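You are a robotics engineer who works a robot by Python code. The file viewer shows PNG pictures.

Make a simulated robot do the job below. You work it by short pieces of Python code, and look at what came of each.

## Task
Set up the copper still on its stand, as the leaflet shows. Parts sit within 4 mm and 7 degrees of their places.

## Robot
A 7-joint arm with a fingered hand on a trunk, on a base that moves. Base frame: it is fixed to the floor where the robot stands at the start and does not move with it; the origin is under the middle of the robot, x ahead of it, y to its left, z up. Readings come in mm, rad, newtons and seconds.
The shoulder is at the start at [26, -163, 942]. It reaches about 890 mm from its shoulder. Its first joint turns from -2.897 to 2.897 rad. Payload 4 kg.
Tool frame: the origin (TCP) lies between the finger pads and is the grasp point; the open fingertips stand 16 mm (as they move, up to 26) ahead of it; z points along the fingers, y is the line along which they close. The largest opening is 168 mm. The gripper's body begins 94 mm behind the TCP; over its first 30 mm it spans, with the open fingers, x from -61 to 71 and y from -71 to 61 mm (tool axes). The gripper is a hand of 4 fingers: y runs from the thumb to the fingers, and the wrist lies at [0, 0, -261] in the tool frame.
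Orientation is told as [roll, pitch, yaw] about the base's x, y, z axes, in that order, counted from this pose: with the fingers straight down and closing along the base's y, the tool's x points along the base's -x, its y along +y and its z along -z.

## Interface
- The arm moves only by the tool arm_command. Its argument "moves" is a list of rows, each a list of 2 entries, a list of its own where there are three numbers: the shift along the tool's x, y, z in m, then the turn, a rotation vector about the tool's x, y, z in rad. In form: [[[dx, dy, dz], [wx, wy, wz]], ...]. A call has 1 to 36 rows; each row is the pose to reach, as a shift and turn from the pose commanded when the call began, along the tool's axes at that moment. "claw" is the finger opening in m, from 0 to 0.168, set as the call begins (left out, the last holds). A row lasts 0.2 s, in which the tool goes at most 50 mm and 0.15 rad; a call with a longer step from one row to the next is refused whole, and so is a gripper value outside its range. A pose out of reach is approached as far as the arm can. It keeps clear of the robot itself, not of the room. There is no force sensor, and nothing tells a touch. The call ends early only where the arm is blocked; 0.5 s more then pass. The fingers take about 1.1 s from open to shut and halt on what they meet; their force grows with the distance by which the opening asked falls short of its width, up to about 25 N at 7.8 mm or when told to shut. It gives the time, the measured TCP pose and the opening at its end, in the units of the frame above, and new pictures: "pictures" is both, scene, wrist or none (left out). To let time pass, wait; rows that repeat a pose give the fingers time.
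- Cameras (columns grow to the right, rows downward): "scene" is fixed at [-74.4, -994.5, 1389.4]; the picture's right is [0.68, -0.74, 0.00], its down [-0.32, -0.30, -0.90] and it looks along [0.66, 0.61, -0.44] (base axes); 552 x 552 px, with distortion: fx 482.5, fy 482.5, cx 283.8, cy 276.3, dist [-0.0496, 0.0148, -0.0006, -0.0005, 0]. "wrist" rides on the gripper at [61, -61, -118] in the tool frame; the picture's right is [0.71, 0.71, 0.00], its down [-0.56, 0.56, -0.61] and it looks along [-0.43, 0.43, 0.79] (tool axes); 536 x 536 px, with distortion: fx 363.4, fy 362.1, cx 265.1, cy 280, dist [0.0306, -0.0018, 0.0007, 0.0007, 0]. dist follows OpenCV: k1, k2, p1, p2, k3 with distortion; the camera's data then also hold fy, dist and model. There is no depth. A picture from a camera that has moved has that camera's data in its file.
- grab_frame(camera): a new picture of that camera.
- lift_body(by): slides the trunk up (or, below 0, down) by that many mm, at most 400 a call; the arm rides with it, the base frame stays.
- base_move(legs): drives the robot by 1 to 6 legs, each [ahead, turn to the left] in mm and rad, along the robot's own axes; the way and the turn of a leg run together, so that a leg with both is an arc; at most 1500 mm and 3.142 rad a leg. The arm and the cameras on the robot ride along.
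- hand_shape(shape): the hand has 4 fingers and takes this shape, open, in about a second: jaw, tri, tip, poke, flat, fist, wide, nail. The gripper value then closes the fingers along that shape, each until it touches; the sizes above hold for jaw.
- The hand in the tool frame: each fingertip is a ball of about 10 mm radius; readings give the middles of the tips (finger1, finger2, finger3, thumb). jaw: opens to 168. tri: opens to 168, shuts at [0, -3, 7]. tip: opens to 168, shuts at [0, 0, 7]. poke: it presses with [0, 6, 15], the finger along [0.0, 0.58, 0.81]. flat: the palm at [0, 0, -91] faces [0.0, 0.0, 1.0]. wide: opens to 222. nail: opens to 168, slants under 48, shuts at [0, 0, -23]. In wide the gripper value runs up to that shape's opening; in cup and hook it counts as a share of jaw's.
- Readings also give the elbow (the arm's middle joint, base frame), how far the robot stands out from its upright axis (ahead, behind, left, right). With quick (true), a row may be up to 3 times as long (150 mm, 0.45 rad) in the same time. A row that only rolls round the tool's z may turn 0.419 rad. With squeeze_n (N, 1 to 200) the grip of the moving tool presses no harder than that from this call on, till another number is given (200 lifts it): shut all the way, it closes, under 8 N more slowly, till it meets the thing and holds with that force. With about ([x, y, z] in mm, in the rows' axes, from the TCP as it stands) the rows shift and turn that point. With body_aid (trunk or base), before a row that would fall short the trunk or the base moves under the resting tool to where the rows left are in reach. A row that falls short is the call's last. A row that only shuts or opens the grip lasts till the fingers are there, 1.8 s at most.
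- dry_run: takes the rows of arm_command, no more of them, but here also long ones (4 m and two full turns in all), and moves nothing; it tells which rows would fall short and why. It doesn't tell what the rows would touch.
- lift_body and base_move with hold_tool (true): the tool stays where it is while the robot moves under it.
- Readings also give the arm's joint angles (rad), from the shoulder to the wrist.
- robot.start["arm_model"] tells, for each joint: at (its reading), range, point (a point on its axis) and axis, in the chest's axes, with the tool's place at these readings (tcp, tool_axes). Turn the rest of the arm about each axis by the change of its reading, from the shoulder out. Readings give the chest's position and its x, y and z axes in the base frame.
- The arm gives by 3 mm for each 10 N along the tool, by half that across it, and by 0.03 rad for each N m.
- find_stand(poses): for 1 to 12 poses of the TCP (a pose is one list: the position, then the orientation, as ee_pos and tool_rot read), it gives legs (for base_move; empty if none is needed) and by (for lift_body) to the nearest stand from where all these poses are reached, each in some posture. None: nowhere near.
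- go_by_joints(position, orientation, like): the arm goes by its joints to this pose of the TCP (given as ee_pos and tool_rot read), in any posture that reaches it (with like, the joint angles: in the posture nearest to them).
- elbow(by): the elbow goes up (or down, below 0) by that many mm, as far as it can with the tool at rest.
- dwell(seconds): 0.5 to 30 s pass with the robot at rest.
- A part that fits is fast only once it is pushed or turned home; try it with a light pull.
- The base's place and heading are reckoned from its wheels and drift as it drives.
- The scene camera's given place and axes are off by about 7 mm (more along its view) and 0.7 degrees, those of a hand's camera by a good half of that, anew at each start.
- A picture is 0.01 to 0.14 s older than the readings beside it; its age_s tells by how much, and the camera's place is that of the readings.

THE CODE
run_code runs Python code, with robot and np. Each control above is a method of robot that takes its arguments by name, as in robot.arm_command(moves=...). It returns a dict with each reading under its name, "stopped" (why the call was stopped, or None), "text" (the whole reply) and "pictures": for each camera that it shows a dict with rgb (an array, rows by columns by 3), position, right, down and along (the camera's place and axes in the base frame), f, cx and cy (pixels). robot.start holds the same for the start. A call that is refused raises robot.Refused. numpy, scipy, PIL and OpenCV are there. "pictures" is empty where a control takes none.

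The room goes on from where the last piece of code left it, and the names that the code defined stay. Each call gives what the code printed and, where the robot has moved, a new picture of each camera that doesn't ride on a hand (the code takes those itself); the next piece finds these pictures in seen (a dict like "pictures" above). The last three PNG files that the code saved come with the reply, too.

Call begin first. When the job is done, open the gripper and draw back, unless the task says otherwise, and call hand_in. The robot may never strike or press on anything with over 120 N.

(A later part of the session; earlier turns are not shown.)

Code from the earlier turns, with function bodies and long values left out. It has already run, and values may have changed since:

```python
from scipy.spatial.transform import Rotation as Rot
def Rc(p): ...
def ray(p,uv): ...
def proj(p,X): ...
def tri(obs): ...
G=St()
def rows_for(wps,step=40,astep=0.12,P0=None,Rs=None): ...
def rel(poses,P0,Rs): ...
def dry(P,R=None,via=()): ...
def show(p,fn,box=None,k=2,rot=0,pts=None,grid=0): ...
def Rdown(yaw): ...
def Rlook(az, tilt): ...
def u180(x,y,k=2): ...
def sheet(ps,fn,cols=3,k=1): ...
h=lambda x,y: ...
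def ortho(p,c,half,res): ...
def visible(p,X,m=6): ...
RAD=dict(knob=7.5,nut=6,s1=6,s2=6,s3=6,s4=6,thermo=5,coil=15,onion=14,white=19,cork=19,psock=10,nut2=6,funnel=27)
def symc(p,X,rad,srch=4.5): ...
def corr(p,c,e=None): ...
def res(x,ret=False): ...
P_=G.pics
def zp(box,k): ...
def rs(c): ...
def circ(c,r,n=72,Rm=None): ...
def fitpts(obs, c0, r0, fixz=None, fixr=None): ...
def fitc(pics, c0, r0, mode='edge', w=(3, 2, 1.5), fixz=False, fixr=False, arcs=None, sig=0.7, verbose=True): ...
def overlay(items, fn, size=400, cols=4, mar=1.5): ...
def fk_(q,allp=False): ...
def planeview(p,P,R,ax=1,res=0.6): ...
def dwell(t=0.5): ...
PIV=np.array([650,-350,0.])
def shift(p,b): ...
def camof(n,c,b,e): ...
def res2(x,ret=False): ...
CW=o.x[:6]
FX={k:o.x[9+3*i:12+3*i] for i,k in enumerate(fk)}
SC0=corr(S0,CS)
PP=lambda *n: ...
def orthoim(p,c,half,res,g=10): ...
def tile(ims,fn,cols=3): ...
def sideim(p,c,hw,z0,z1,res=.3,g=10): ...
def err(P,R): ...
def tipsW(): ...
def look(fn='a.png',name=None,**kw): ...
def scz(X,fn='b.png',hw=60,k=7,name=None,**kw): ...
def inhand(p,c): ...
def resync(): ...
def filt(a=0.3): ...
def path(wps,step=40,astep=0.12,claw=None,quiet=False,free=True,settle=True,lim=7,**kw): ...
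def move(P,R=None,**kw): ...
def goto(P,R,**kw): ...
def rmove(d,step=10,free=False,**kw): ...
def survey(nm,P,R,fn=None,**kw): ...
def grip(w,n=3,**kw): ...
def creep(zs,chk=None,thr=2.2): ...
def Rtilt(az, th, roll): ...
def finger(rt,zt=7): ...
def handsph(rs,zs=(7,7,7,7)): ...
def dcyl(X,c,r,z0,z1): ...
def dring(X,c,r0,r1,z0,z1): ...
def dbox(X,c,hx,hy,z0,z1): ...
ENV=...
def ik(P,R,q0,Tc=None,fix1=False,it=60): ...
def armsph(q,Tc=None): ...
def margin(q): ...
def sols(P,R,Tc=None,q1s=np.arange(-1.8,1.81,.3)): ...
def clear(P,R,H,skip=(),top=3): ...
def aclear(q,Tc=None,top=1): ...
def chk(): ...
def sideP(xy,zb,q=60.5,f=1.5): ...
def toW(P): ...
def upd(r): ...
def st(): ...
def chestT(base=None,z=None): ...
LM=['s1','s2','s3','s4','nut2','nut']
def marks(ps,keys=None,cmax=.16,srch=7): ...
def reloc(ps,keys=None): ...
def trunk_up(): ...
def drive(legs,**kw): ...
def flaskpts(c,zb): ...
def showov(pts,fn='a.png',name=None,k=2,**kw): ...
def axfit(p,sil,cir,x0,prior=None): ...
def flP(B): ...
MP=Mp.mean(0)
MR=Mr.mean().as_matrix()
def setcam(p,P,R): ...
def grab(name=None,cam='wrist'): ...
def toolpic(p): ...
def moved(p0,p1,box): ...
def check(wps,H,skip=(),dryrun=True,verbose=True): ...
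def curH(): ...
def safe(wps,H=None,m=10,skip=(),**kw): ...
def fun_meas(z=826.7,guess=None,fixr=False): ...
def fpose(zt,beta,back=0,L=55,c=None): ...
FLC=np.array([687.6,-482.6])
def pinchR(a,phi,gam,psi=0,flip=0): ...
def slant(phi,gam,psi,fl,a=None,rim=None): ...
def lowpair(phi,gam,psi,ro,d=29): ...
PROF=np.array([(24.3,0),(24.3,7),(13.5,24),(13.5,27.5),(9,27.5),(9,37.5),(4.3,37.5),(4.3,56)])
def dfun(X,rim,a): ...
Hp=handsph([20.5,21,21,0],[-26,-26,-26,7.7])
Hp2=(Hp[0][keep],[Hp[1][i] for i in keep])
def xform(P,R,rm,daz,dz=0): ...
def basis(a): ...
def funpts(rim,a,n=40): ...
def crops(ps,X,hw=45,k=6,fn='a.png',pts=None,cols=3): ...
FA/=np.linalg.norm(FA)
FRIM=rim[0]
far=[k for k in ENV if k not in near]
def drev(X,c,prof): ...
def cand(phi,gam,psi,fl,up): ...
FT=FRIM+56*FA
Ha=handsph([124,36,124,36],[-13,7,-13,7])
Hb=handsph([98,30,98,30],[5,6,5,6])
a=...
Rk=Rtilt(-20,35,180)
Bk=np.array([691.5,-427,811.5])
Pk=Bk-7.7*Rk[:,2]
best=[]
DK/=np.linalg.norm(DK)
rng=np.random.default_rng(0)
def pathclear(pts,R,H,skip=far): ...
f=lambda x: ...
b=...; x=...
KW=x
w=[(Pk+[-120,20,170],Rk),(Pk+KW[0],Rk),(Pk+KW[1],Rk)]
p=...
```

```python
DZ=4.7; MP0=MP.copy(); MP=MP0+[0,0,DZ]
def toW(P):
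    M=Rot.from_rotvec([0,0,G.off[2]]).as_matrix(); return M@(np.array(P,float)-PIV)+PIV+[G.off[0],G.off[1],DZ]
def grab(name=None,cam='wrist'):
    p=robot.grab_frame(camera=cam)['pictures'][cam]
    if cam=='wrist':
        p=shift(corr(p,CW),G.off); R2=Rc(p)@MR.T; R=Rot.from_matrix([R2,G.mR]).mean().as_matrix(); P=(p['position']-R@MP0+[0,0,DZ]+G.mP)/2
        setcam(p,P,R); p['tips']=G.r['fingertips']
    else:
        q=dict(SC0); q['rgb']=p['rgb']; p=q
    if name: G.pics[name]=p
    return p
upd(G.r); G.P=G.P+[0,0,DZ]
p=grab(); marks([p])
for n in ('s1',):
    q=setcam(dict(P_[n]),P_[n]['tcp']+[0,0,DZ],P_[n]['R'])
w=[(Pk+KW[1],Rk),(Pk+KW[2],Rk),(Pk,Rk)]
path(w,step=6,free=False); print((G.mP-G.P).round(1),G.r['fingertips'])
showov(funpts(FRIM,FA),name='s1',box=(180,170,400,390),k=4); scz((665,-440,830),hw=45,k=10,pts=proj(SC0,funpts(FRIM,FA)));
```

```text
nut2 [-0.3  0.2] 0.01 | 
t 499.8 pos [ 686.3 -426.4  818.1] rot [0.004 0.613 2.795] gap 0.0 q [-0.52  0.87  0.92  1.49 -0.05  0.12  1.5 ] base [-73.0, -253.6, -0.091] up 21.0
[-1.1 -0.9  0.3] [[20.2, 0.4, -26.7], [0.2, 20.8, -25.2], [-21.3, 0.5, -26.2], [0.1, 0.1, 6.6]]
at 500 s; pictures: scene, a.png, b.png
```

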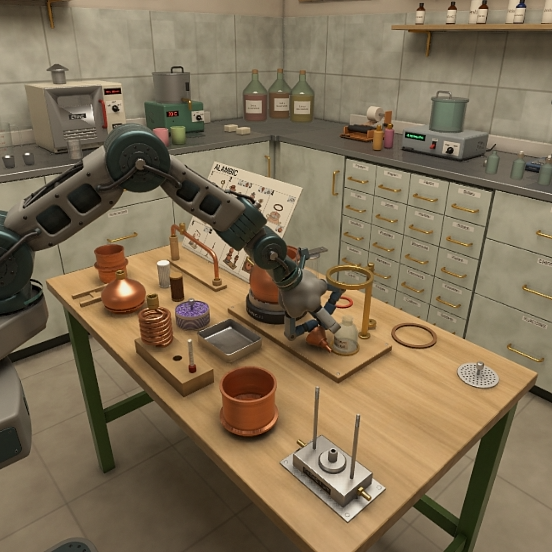

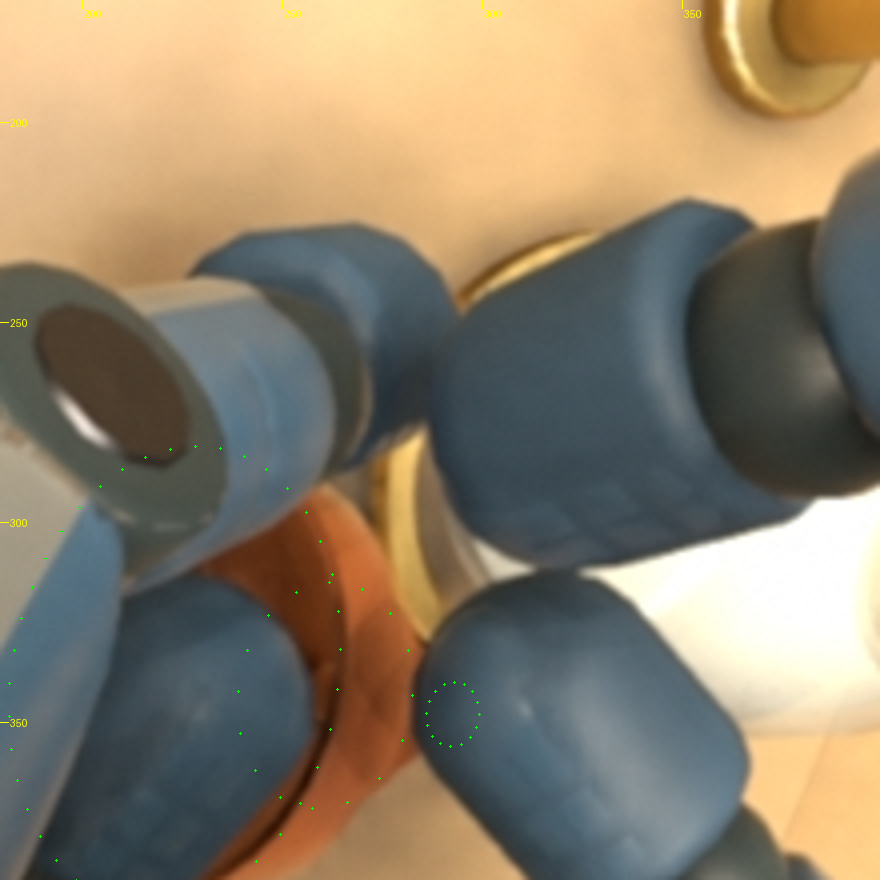

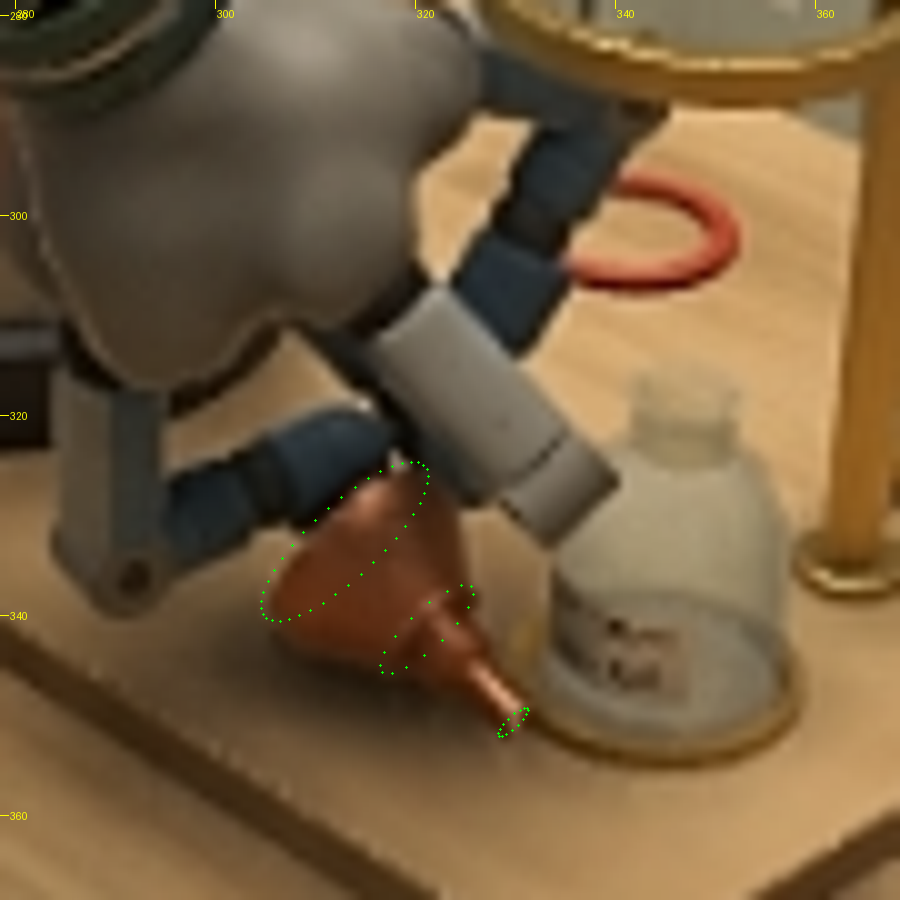

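```python
Bc=np.array([685.5,-426.5,813.0]); ims=[]
def arcP(sw):
    M=Rot.from_rotvec([0,0,np.radians(sw)]); return FT+M.apply(Bc-FT)-7.7*Rk[:,2]
ENV.pop('funnel'); print([clear(arcP(s_),Rk,Hp,top=1) for s_ in(0,8,15,22)])
for sw in (0,8,15,22):
    move(arcP(sw),Rk,step=2,free=False,quiet=True); M=Rot.from_rotvec([0,0,np.radians(sw)])
    p=grab(cam='scene'); ims.append(show(p,'/tmp/t.jpg',box=(285,305,365,365),k=9,pts=proj(p,funpts(FT+M.apply(FRIM-FT),M.apply(FA))))); print(sw,(G.mP-G.P).round(1))
tile(ims,'a.png',2)
```

```text
[[(6.6, 'uring', 'body')], [(13.6, 'uring', 'body')], [(19.2, 'uring', 'body')], [(22.5, 'board', 'f3')]]
0 [ 0.8 -0.4  0.9]
8 [-0.5  0.3  1.1]
15 [0.4 0.7 0.2]
22 [-0.6 -1.9 -0. ]
at 507 s; pictures: scene, a.png
```

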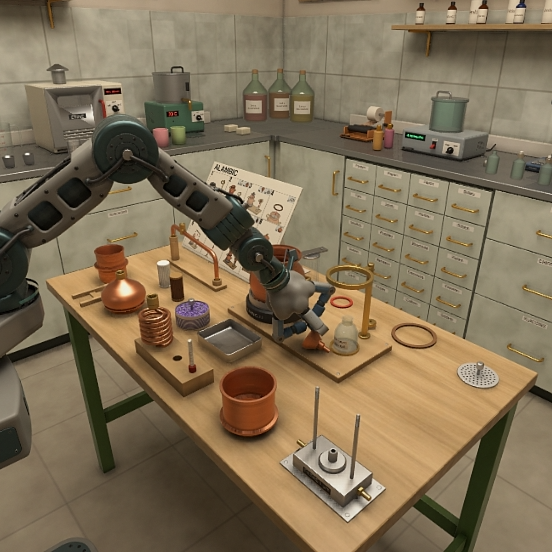

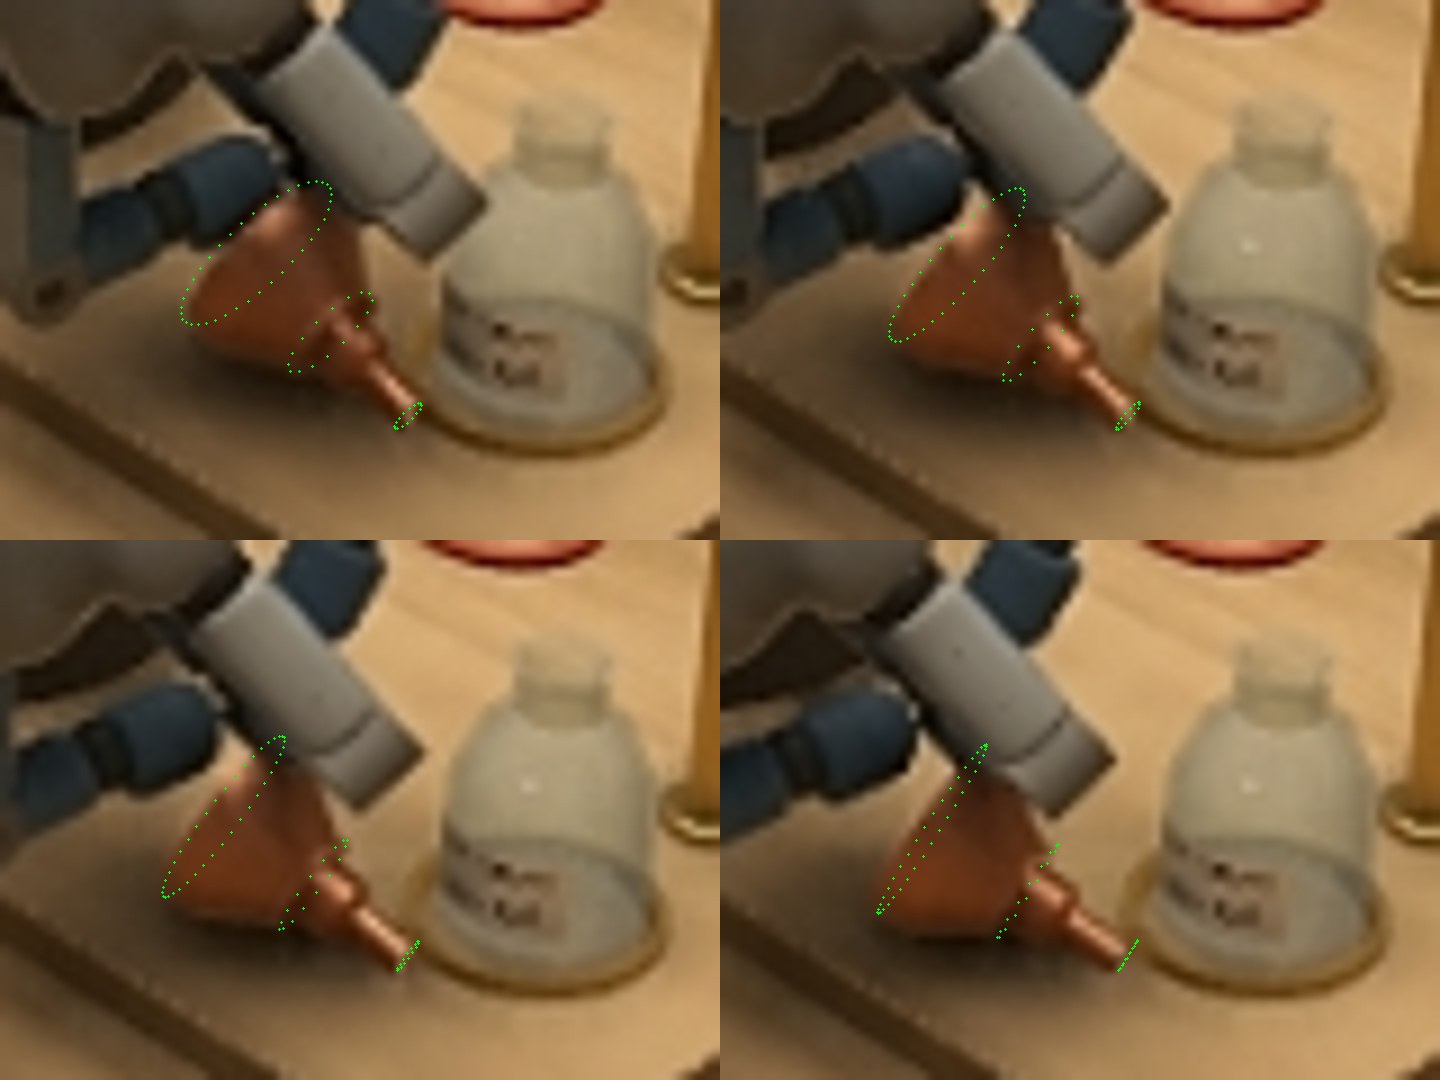

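```python
import inspect
P0=G.P.copy()
wps=[(P0+np.array(d,float),None) for d in [[4,0,0],[0,8,14],[-9,14,30],[-27,33,34],[-70,15,75],[-120,20,170]]]
print(check(wps,Hp,skip=far))
```

```text
[ 666. -415.  819.] [(22.1, 'uring', 'body'), (22.5, 'board', 'f3')]
[ 662. -407.  833.] [(21.1, 'handles', 'f3'), (21.4, 'uring', 'f0')]
[ 653. -401.  849.] [(14.6, 'uring', 'f0'), (21.9, 'handles', 'f3')]
[ 635. -382.  853.] [(19.3, 'uring', 'f0'), (26.6, 'handles', 'f3')]
[ 592. -400.  894.] [(28.3, 'uring', 'f0'), (46.5, 'handles', 'f0')]
[ 542. -395.  989.] [(44.5, 'uring', 'f0'), (83.7, 'handles', 'f3')]
every row is in reach
14.6
at 507 s; pictures: scene
```

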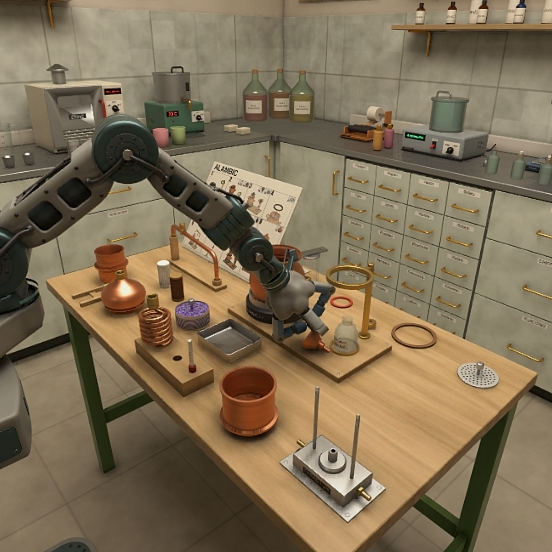

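```python
Rz=lambda d:Rot.from_rotvec([0,0,np.radians(d)]).as_matrix()
FRIM2=FT+Rz(22)@(FRIM-FT); FA2=Rz(22)@FA
print(FRIM2,FA2)
ENV['funnel']=lambda X:dfun(X,FRIM2,FA2)
print(clear(G.P,G.R,Hp,far))
for P,R in wps: print(np.round(P),clear(P,G.R,Hp,far))
```

```text
[ 633.183 -422.566  805.3  ] [ 0.277 -0.882 -0.381]
[(-1.2, 'funnel', 'f3'), (22.5, 'board', 'f3'), (24.1, 'pot', 'cam')]
[ 666. -415.  819.] [(2.6, 'funnel', 'f3'), (22.1, 'uring', 'body'), (22.5, 'board', 'f3')]
[ 662. -407.  833.] [(8.8, 'funnel', 'f3'), (21.1, 'handles', 'f3'), (21.4, 'uring', 'f0')]
[ 653. -401.  849.] [(14.6, 'uring', 'f0'), (20.2, 'funnel', 'f3'), (21.9, 'handles', 'f3')]
[ 635. -382.  853.] [(31.6, 'uring', 'f0'), (31.8, 'handles', 'f0'), (38.6, 'funnel', 'f3')]
[ 592. -400.  894.] [(37.5, 'uring', 'f0'), (65.5, 'funnel', 'f3'), (79.0, 'handles', 'f3')]
[ 542. -395.  989.] [(107.0, 'uring', 'f3'), (149.2, 'handles', 'f3'), (151.8, 'pot', 'f3')]
at 507 s; pictures: none, as the robot has not moved
```

```python
path(wps[:1],step=5,free=False,settle=False,quiet=True)
path(wps[1:],step=25)
w=[(np.array([575,-440,1010.]),Rdown(-50))]
print(check(w,Hp,far))
```

```text
t 510.5 pos [ 541.8 -395.7  990.4] rot [0.003 0.612 2.796] gap 0.0 q [-0.7   1.23  0.17  2.03 -0.16  0.35  1.4 ] base [-73.0, -253.6, -0.091] up 21.0
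[ 575. -440. 1010.] [(72.4, 'uring', 'f3'), (137.1, 'arm_', 'f2')]
every row is in reach
72.4
at 510 s; pictures: scene
```

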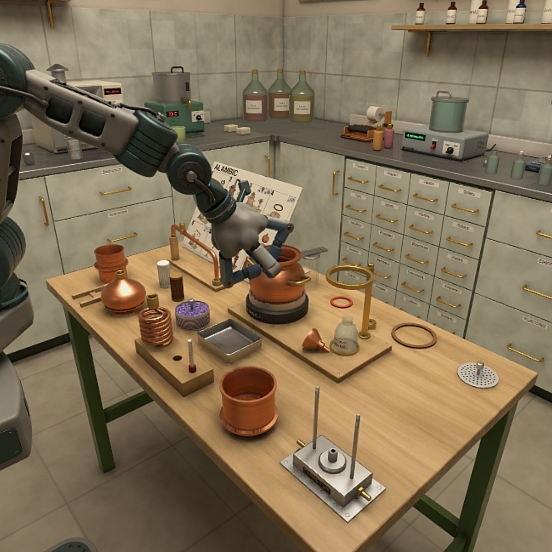

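```python
path(w)
for nm,P,R in [('r1',(570,-440,970),Rdown(-50)),('r2',(575,-500,980),Rdown(0)),('r0',(585,-390,980),Rdown(-110))]:
    print(check([(np.array(P,float),R)],Hp,far,verbose=False))
```

```text
t 516.3 pos [ 574.3 -439.7 1010.5] rot [ 0.002  0.001 -0.874] gap 0.0 q [-0.44  0.87  0.75  0.89 -0.04  1.5  -1.17] base [-73.0, -253.6, -0.091] up 21.0
51.1
51.6
63.1
at 516 s; pictures: scene
```

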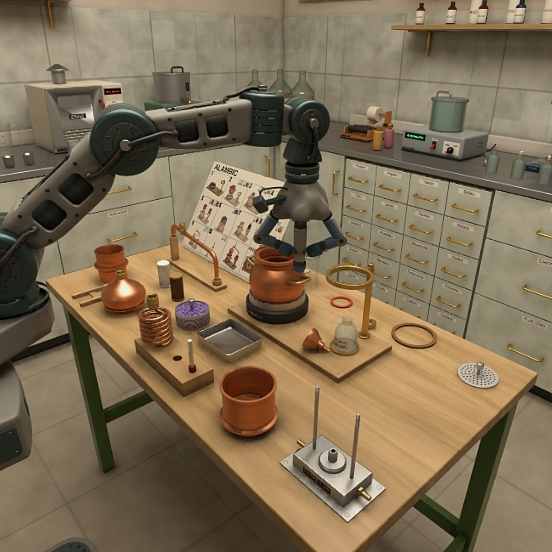

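```python
upd(robot.hand_shape(shape='tip')); grip(168)
for nm,P,R in [('r1',(570,-440,975),Rdown(-50)),('r2',(575,-500,985),Rdown(0)),('r0',(585,-390,985),Rdown(-110))]:
    print(check([(np.array(P,float),R)],curH(),far,verbose=True))
```

```text
gap 168.0 [[124.8, 0.0, -11.6], [0.1, 93.8, 6.7], [-124.0, 0.5, -12.2], [-0.3, -92.9, 7.5]] tcp [575.7, -439.3, 1005.8]
[ 570. -440.  975.] [(23.9, 'uring', 'f2'), (70.9, 'handles', 'f1')]
every row is in reach
23.9
[ 575. -500.  985.] [(35.2, 'uring', 'f2'), (42.1, 'arm_', 'f2')]
every row is in reach
35.2
[ 585. -390.  985.] [(14.4, 'uring', 'f1'), (58.0, 'pot', 'f0')]
every row is in reach
14.4
at 518 s; pictures: scene
```

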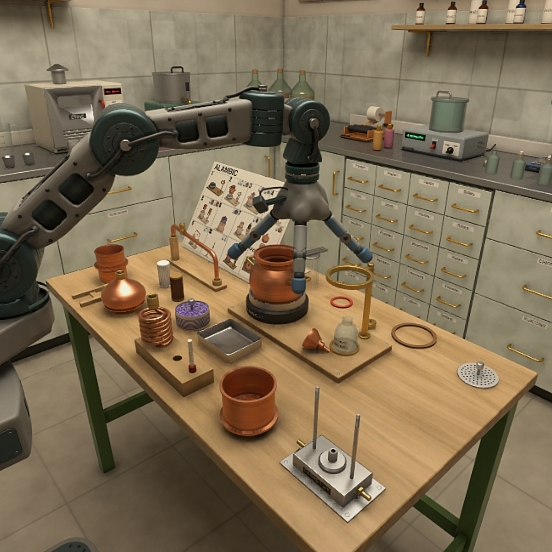

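```python
for nm,P,R in [('r2',(570,-500,990),Rdown(0)),('r1',(565,-440,985),Rdown(-50)),('r0',(575,-385,990),Rdown(-110))]:
    safe([(np.array(P,float),R)],m=12,skip=far,quiet=True); grab(nm)
ps=PP('r0','r1','r2')
marks(ps)
pk=crops(ps,FRIM2+20*FA2,hw=40,k=6,pts=funpts(FRIM2,FA2))
```

```text
nut2 [0.1 0.6] 0.01 | 
s3 [-0.9  0.5] 0.05 | nut2 [-1.4  0.6] 0.01 | 
s3 [-0.5  0.4] 0.03 | s4 [-0.5  0.3] 0.11 |
at 526 s; pictures: scene, a.png
```

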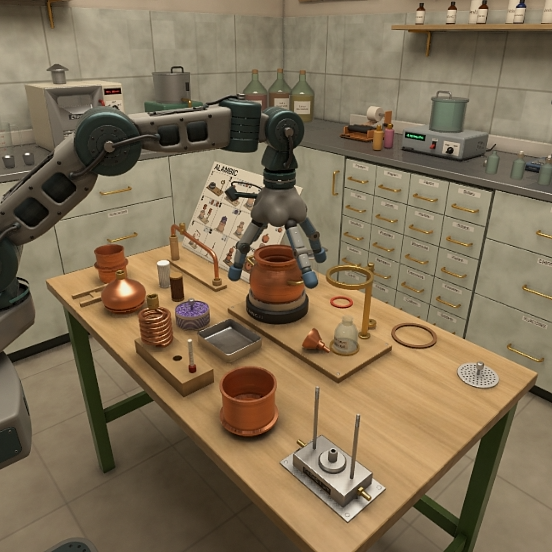

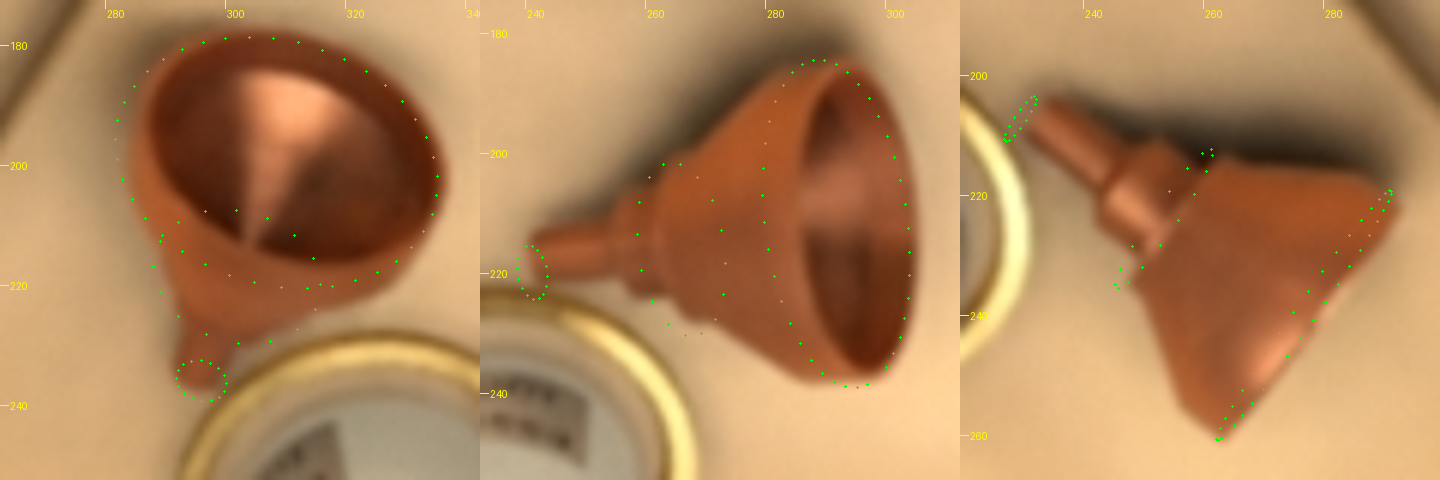

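```python
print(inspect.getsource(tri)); print(PROF)
rc=tri([pk(0,298,148),pk(1,859,215),pk(2,1311,324)])
tp=tri([pk(0,197,368),pk(1,535,255),pk(2,1038,112)])
a=(tp-rc); print(np.linalg.norm(a)); a/=np.linalg.norm(a); print(rc,tp,a)
def funp2(rim,a): return np.concatenate([circ(rim+t*a,r_,40 if r_>20 else 16,basis(a)) for r_,t in[(23.8,0),(23.8,7),(12.5,30),(9,30),(9,40),(4.3,56)]])
pk=crops(ps,FRIM2+20*FA2,hw=40,k=6,pts=funp2(rc,a))
```

```text
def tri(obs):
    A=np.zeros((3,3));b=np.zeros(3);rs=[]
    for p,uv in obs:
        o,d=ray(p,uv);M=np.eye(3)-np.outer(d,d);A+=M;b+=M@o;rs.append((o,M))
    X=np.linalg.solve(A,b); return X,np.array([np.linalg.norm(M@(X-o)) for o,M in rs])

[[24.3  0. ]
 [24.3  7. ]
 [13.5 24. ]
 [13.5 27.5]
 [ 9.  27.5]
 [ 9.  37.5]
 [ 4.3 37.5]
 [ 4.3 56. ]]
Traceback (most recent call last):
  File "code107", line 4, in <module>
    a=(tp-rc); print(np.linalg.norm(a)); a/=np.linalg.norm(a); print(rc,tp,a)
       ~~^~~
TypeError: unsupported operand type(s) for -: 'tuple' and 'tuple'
at 526 s; pictures: none, as the robot has not moved
```

```python
print(rc,tp); rc=rc[0]; tp=tp[0]
a=(tp-rc); print(np.linalg.norm(a)); a/=np.linalg.norm(a); print(rc,tp,a)
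def funp2(rim,a): return np.concatenate([circ(rim+t*a,r_,40 if r_>20 else 16,basis(a)) for r_,t in[(23.8,0),(23.8,7),(12.5,30),(9,30),(9,40),(4.3,56)]])
pk=crops(ps,FRIM2+20*FA2,hw=40,k=6,pts=funp2(rc,a))
```

```text
(array([ 634.302, -419.962,  803.137]), array([1.505, 1.377, 0.194])) (array([ 646.611, -470.812,  782.599]), array([0.643, 0.644, 0.465]))
56.204847753403286
[ 634.302 -419.962  803.137] [ 646.611 -470.812  782.599] [ 0.219 -0.905 -0.365]
at 526 s; pictures: a.png
```

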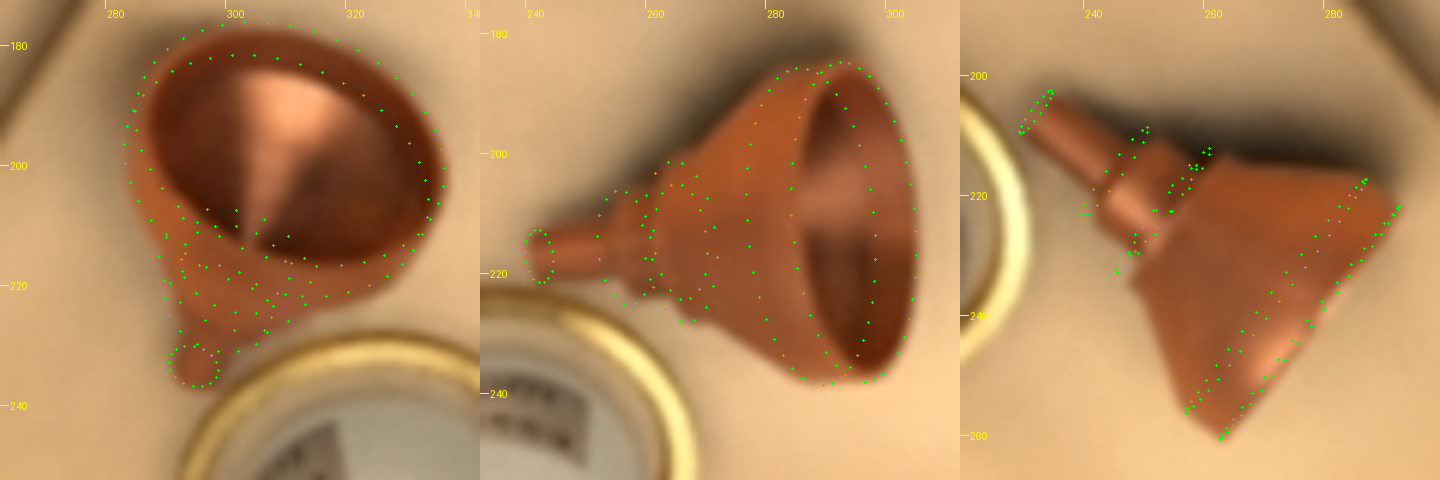

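```python
FRIM=rc+[0,0,1.0]; FA=a.copy(); FT=FRIM+56*FA
ENV['funnel']=lambda X:dfun(X,FRIM,FA)
print(Ha[0][[i for i,n in enumerate(Ha[1]) if n in('f1','f0')]].round(0))
for gam in (50,55,60,65,70):
  for phi in (5,10,15,20,25):
    for flip in (1,):
        R=pinchR(FA,phi,gam,0,flip); P=FRIM+3.5*FA-6.5*R[:,2]
        ca=clear(P,R,Ha,far+['funnel'],2); cb=clear(P,R,Hb,far+['funnel'],2)
        print(gam,phi,flip,ca,cb)
```

```text
[[ 45.   0. -93.  11.]
 [ 50.   0. -89.  11.]
 [ 54.   0. -85.  11.]
 [ 59.   0. -81.  11.]
 [ 64.   0. -77.  11.]
 [ 69.   0. -74.  11.]
 [ 73.   0. -70.  11.]
 [ 78.   0. -66.  11.]
 [ 83.   0. -62.  11.]
 [ 87.   0. -58.  11.]
 [ 91.   0. -54.  11.]
 [ 95.   0. -49.  11.]
 [ 98.   0. -45.  11.]
 [102.   0. -40.  11.]
 [106.   0. -36.  11.]
 [109.   0. -31.  11.]
 [113.   0. -27.  11.]
 [117.   0. -22.  11.]
 [120.   0. -18.  11.]
 [124.   0. -13.  11.]
 [  0.  45. -93.  11.]
 [  0.  47. -87.  11.]
 [  0.  50. -82.  11.]
 [  0.  52. -76.  11.]
 [  0.  55. -70.  11.]
 [  0.  57. -65.  11.]
 [  0.  59. -59.  11.]
 [  0.  62. -54.  11.]
 [  0.  64. -48.  11.]
 [  0.  66. -42.  11.]
 [  0.  63. -37.  11.]
 [  0.  60. -32.  11.]
 [  0.  57. -28.  11.]
 [  0.  54. -23.  11.]
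 [  0.  51. -18.  11.]
 [  0.  48. -13.  11.]
 [  0.  45.  -8.  11.]
 [  0.  42.  -3.  11.]
 [  0.  39.   2.  11.]
 [  0.  36.   7.  11.]]
50 5 1 [(-7.4, 'board', 'f0'), (7.1, 'table', 'f0')] [(-17.2, 'board', 'f0'), (-1.7, 'table', 'f0')]
50 10 1 [(-7.7, 'board', 'f0'), (7.8, 'table', 'f0')] [(-16.6, 'board', 'f0'), (-1.1, 'table', 'f0')]
50 15 1 [(-6.6, 'board', 'f0'), (6.1, 'hot', 'f0')] [(-15.5, 'board', 'f0'), (0.0, 'table', 'f0')]
50 20 1 [(-5.0, 'board', 'f0'), (1.0, 'hot', 'f0')] [(-14.0, 'board', 'f0'), (1.5, 'table', 'f0')]
50 25 1 [(-3.9, 'hot', 'f0'), (-3.0, 'board', 'f0')] [(-12.0, 'board', 'f0'), (3.5, 'table', 'f0')]
55 5 1 [(2.9, 'board', 'f0'), (5.8, 'uring', 'body')] [(-9.0, 'board', 'f0'), (5.8, 'uring', 'body')]
55 10 1 [(3.0, 'board', 'f0'), (12.0, 'uring', 'body')] [(-8.4, 'board', 'f0'), (7.1, 'table', 'f0')]
55 15 1 [(3.3, 'board', 'f3'), (8.2, 'hot', 'f0')] [(-7.4, 'board', 'f0'), (8.1, 'table', 'f0')]
55 20 1 [(0.5, 'board', 'f3'), (3.8, 'hot', 'f0')] [(-6.1, 'board', 'f0'), (9.4, 'table', 'f0')]
55 25 1 [(-2.3, 'board', 'f3'), (-0.4, 'hot', 'f0')] [(-4.4, 'board', 'f0'), (10.5, 'hot', 'f0')]
60 5 1 [(-4.5, 'uring', 'body'), (9.0, 'board', 'f3')] [(-4.5, 'uring', 'body'), (-0.6, 'board', 'f0')]
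60 10 1 [(1.4, 'uring', 'body'), (6.1, 'board', 'f3')] [(-0.1, 'board', 'f0'), (1.4, 'uring', 'body')]
60 15 1 [(3.3, 'board', 'f3'), (7.5, 'uring', 'body')] [(0.8, 'board', 'f0'), (7.5, 'uring', 'body')]
60 20 1 [(0.4, 'board', 'f3'), (7.1, 'hot', 'f0')] [(1.9, 'board', 'f0'), (15.3, 'uring', 'body')]
60 25 1 [(-2.3, 'board', 'f3'), (3.6, 'hot', 'f0')] [(1.0, 'board', 'f3'), (12.4, 'hot', 'f0')]
65 5 1 [(-8.2, 'uring', 'body'), (9.0, 'board', 'f3')] [(-8.2, 'uring', 'body'), (7.9, 'board', 'f0')]
65 10 1 [(-7.9, 'uring', 'body'), (6.1, 'board', 'f3')] [(-7.9, 'uring', 'body'), (8.0, 'board', 'f3')]
65 15 1 [(-1.2, 'uring', 'body'), (3.3, 'board', 'f3')] [(-1.2, 'uring', 'body'), (5.6, 'board', 'f3')]
65 20 1 [(0.4, 'board', 'f3'), (7.9, 'uring', 'body')] [(3.3, 'board', 'f3'), (7.9, 'uring', 'body')]
65 25 1 [(-2.3, 'board', 'f3'), (8.5, 'hot', 'f0')] [(1.0, 'board', 'f3'), (14.8, 'hot', 'f0')]
70 5 1 [(-13.1, 'uring', 'wrist'), (9.0, 'board', 'f3')] [(-13.1, 'uring', 'wrist'), (10.1, 'flask', 'f2')]
70 10 1 [(-8.7, 'uring', 'body'), (6.1, 'board', 'f3')] [(-8.7, 'uring', 'body'), (8.0, 'board', 'f3')]
70 15 1 [(-6.1, 'uring', 'body'), (3.3, 'board', 'f3')] [(-6.1, 'uring', 'body'), (5.6, 'board', 'f3')]
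70 20 1 [(0.4, 'board', 'f3'), (1.4, 'uring', 'body')] [(1.4, 'uring', 'body'), (3.3, 'board', 'f3')]
70 25 1 [(-2.3, 'board', 'f3'), (10.6, 'uring', 'body')] [(1.0, 'board', 'f3'), (10.6, 'uring', 'body')]
at 526 s; pictures: none, as the robot has not moved
```

```python
Rg=pinchR(FA,15,61,0,1); Pg=FRIM+3.5*FA-6.5*Rg[:,2]
print(Pg,Rg.round(2)); print(clear(Pg,Rg,Ha,far),clear(Pg,Rg,Hb,far+['funnel']))
Ho=handsph((124,42,124,42),(-13,7,-13,7))
print('open64',clear(Pg,Rg,Ho,far))
best=[]
for d in [(0,0,-1),(0.3,0,-1),(-0.3,0,-1),(0,0.1,-1),(0,-.1,-1),(-.6,0,-1),(.6,0,-1)]:
    d=np.array(d,float); d/=np.linalg.norm(d)
    print(d.round(2),[ (s,)+min(clear(Pg+Rg@d*s,Rg,Ha,far)) for s in (10,20,35,50,80,120,160)])
```

```text
[ 633.421 -422.574  809.121] [[-0.11  0.96  0.25]
 [ 0.99  0.14 -0.09]
 [-0.12  0.24 -0.96]]
[(0.7, 'funnel', 'f3'), (3.3, 'board', 'f3'), (5.6, 'uring', 'body')] [(2.4, 'board', 'f0'), (5.6, 'uring', 'body'), (17.9, 'table', 'f0')]
open64 [(3.5, 'board', 'f3'), (5.6, 'uring', 'body'), (6.7, 'funnel', 'f1')]
[ 0.  0. -1.] [(10, 1.7, 'funnel', 'f1'), (20, 5.6, 'funnel', 'f3'), (35, 7.6, 'uring', 'body'), (50, 14.5, 'uring', 'body'), (80, 18.0, 'uring', 'f2'), (120, 26.0, 'uring', 'f1'), (160, 36.1, 'uring', 'f1')]
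[ 0.29  0.   -0.96] [(10, 1.8, 'funnel', 'f3'), (20, 6.7, 'funnel', 'f1'), (35, 14.7, 'uring', 'body'), (50, 21.5, 'uring', 'f2'), (80, 17.4, 'uring', 'f2'), (120, 17.2, 'uring', 'f2'), (160, 32.3, 'uring', 'f2')]
[-0.29  0.   -0.96] [(10, 1.9, 'funnel', 'f3'), (20, 2.2, 'uring', 'body'), (35, 0.5, 'uring', 'body'), (50, 6.2, 'uring', 'body'), (80, -1.6, 'uring', 'f1'), (120, -6.0, 'uring', 'f1'), (160, 1.7, 'uring', 'f1')]
[ 0.   0.1 -1. ] [(10, 0.7, 'funnel', 'f3'), (20, 3.9, 'funnel', 'f3'), (35, 5.3, 'uring', 'body'), (50, 12.1, 'uring', 'body'), (80, 10.2, 'uring', 'f2'), (120, 17.0, 'uring', 'f2'), (160, 30.6, 'uring', 'f1')]
[ 0.  -0.1 -1. ] [(10, 0.7, 'funnel', 'f1'), (20, 3.9, 'funnel', 'f1'), (35, 9.9, 'uring', 'body'), (50, 16.9, 'uring', 'body'), (80, 22.0, 'uring', 'f1'), (120, 30.0, 'uring', 'f1'), (160, 43.4, 'uring', 'f1')]
[-0.51  0.   -0.86] [(10, 1.9, 'funnel', 'f1'), (20, -0.8, 'uring', 'body'), (35, -5.1, 'uring', 'body'), (50, -1.3, 'uring', 'body'), (80, -13.5, 'uring', 'f1'), (120, -0.5, 'uring', 'f1'), (160, -11.9, 'uring', 'f1')]
[ 0.51  0.   -0.86] [(10, 2.0, 'funnel', 'f3'), (20, 7.8, 'funnel', 'f3'), (35, 19.8, 'funnel', 'f3'), (50, 17.0, 'handles', 'f1'), (80, 11.6, 'handles', 'f1'), (120, 20.8, 'uring', 'f2'), (160, 31.1, 'uring', 'f2')]
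at 526 s; pictures: none, as the robot has not moved
```

```python
grip(60)
Ho=curH(); d=np.array([.15,-.06,-1]); d/=np.linalg.norm(d); dW=Rg@d
wps=[(Pg+dW*170,Rg),(Pg+dW*100,Rg),(Pg+dW*45,Rg)]
print(check(wps,Ho,far))
safe(wps,Ho,m=10,skip=far,step=25)
p=grab('g1'); showov(funp2(FRIM,FA),'a.png','g1',None,2)
```

```text
gap 58.6 [[123.8, -0.2, -13.2], [0.4, 37.7, 5.4], [-122.9, -0.7, -12.1], [0.1, -37.6, 7.6]] tcp [576.9, -385.7, 985.1]
[ 578. -385.  965.] [(50.9, 'uring', 'f2'), (83.9, 'pot', 'f0')]
[ 601. -400.  901.] [(23.7, 'uring', 'f2'), (43.9, 'handles', 'f1')]
[ 619. -413.  851.] [(17.0, 'uring', 'body'), (24.9, 'funnel', 'f1')]
every row is in reach
17.0
t 531.3 pos [ 618.6 -414.   851.6] rot [ 0.245 -0.118 -1.462] gap 58.5 q [-0.82  1.25  0.96  1.11 -0.07  0.8  -0.58] base [-73.0, -253.6, -0.091] up 21.0
Traceback (most recent call last):
  File "code111", line 6, in <module>
    p=grab('g1'); showov(funp2(FRIM,FA),'a.png','g1',None,2)
                  ~~~~~~^^^^^^^^^^^^^^^^^^^^^^^^^^^^^^^^^^^^
TypeError: showov() takes from 1 to 4 positional arguments but 5 were given
at 531 s; pictures: scene
```

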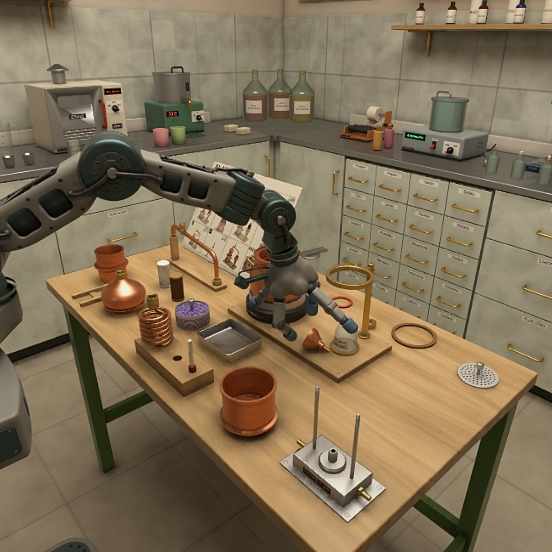

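```python
p=P_['g1']; show(p,'a.png',k=2,pts=proj(p,np.concatenate([funp2(FRIM,FA),tipsW()])))
```

```text
at 531 s; pictures: a.png
```

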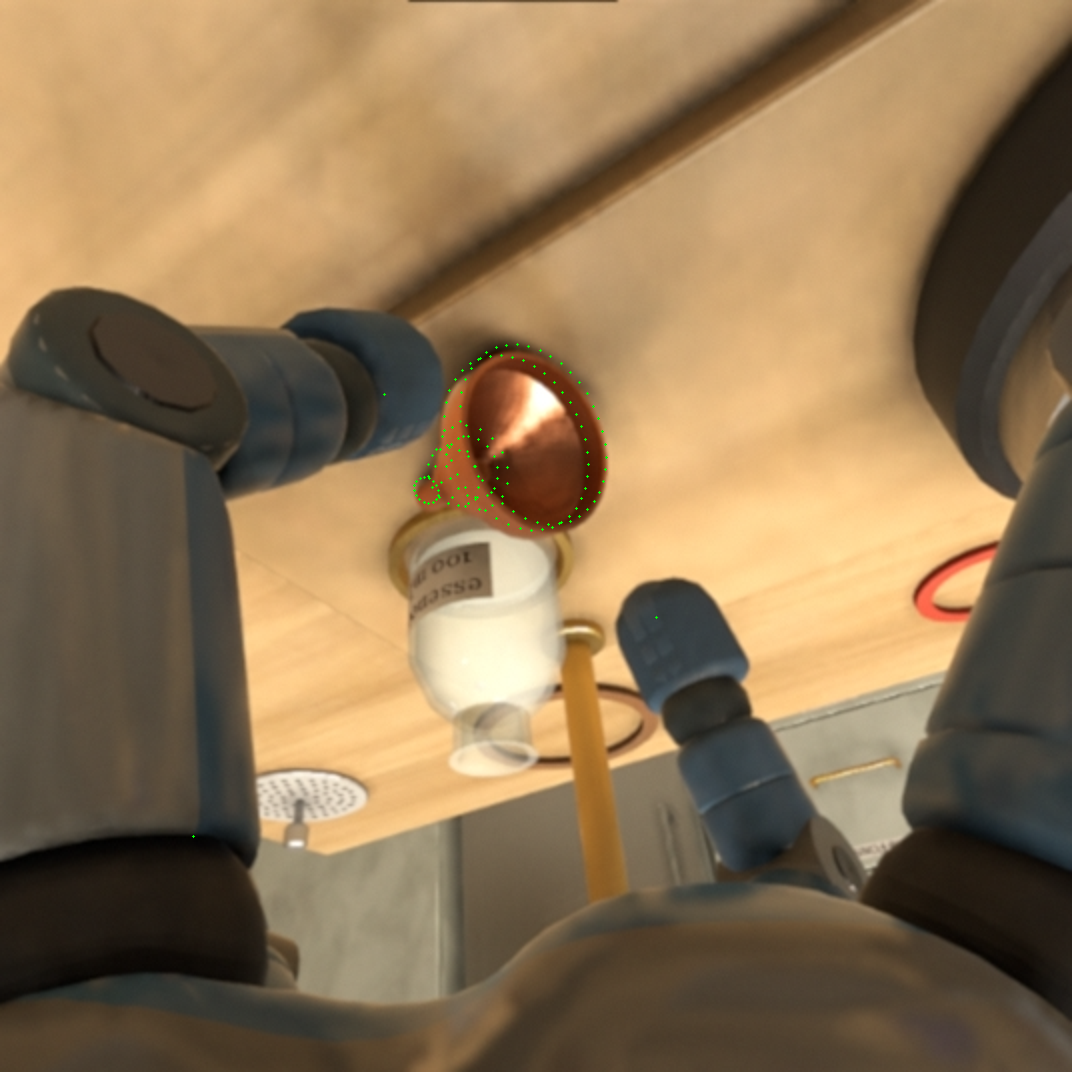

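```python
path([(Pg+dW*15,Rg)],step=10,quiet=True)
p=grab('g2')
path([(Pg,Rg)],step=5,free=False)
p=grab('g3'); print(G.mP-Pg, G.r['fingertips'])
pk=crops(PP('g1','g2','g3'),FRIM+8*FA,hw=80,k=3,pts=funp2(FRIM,FA))
scz(FRIM,'b.png',50,8)
```

```text
t 534.4 pos [ 632.9 -423.   809.6] rot [ 0.245 -0.118 -1.462] gap 58.5 q [-0.74  1.16  1.08  1.05 -0.06  0.75 -0.58] base [-73.0, -253.6, -0.091] up 21.0
[-0.525 -0.408  0.479] [[123.8, -0.2, -13.2], [0.2, 38.8, 7.0], [-124.4, 0.0, -10.8], [-0.6, -39.4, 6.9]]
at 534 s; pictures: scene, a.png, b.png
```

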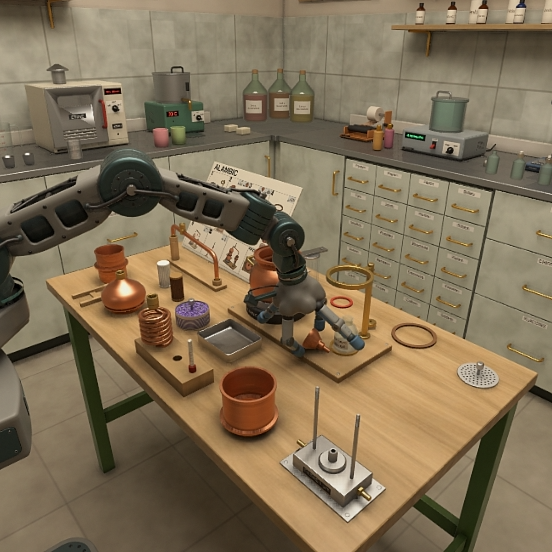

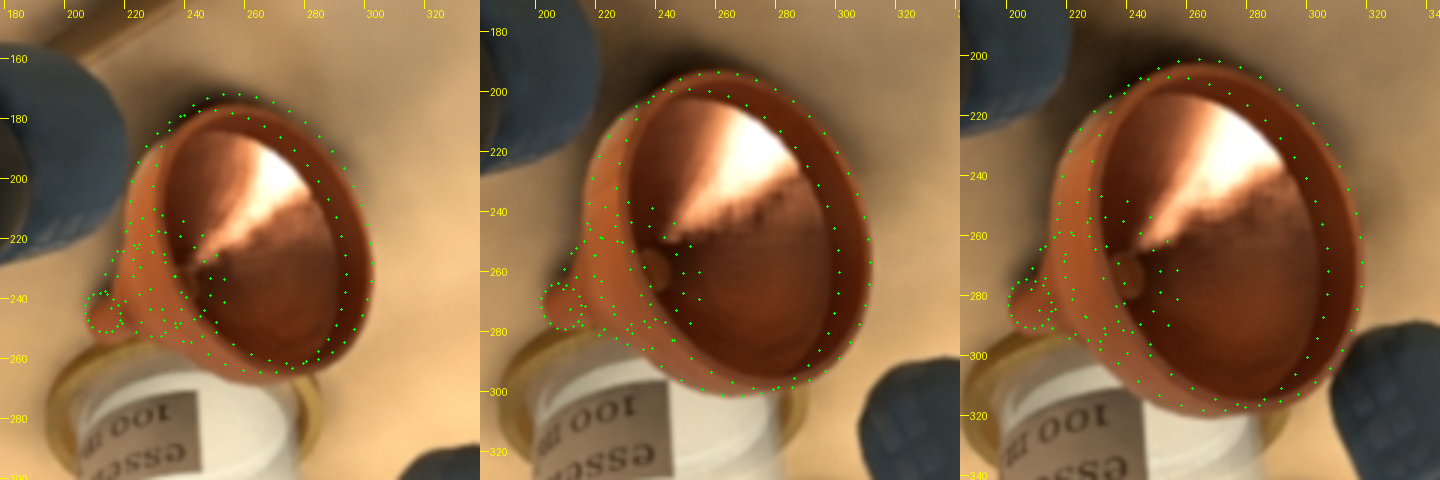

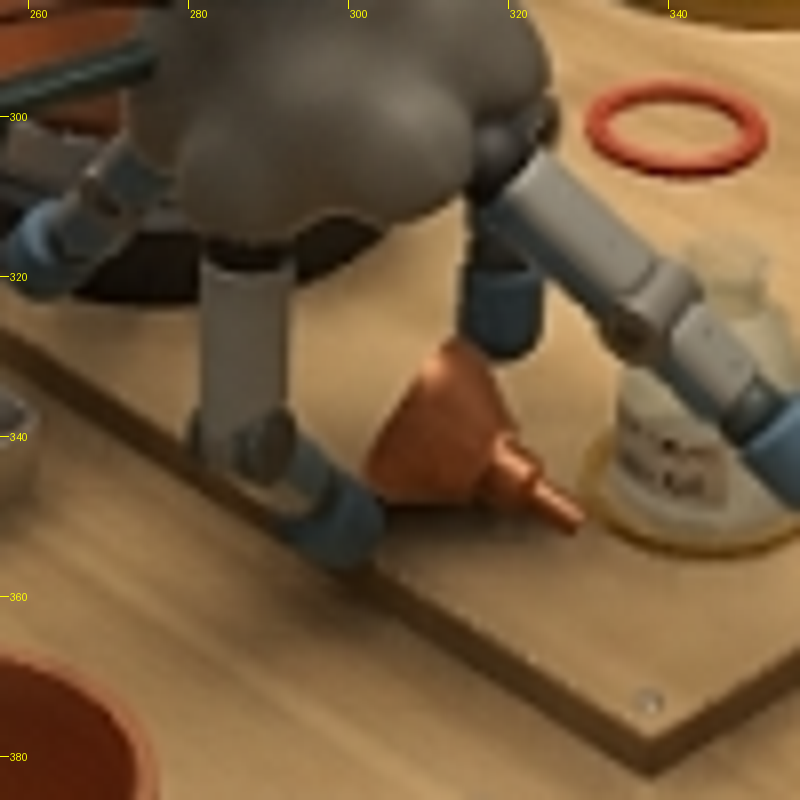

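```python
pin=G.mP+7*G.mR[:,2]; D=pin-FRIM; print('t',D@FA,'off',D-(D@FA)*FA)
r=grip(0,4,squeeze_n=10); dwell(); print(G.r['fingertips'],G.r['finger_gap'],G.mP-Pg)
p=grab('g4'); show(p,'a.png',k=2,pts=proj(p,np.concatenate([funp2(FRIM,FA),tipsW()])))
scz(FRIM,'b.png',50,8)
```

```text
t 3.8332353868878095 off [-0.472 -0.163  0.12 ]
gap 42.8 [[100.9, 0.4, 2.1], [0.5, 31.1, 6.1], [-101.0, -0.3, 4.3], [0.4, -28.2, 5.9]] tcp [634.3, -422.3, 804.6]
[[97.7, -0.4, 4.9], [0.5, 31.1, 6.1], [-98.4, -0.1, 5.5], [0.4, -28.2, 5.9]] 42.8 [-0.525 -0.308  0.179]
at 537 s; pictures: scene, a.png, b.png
```

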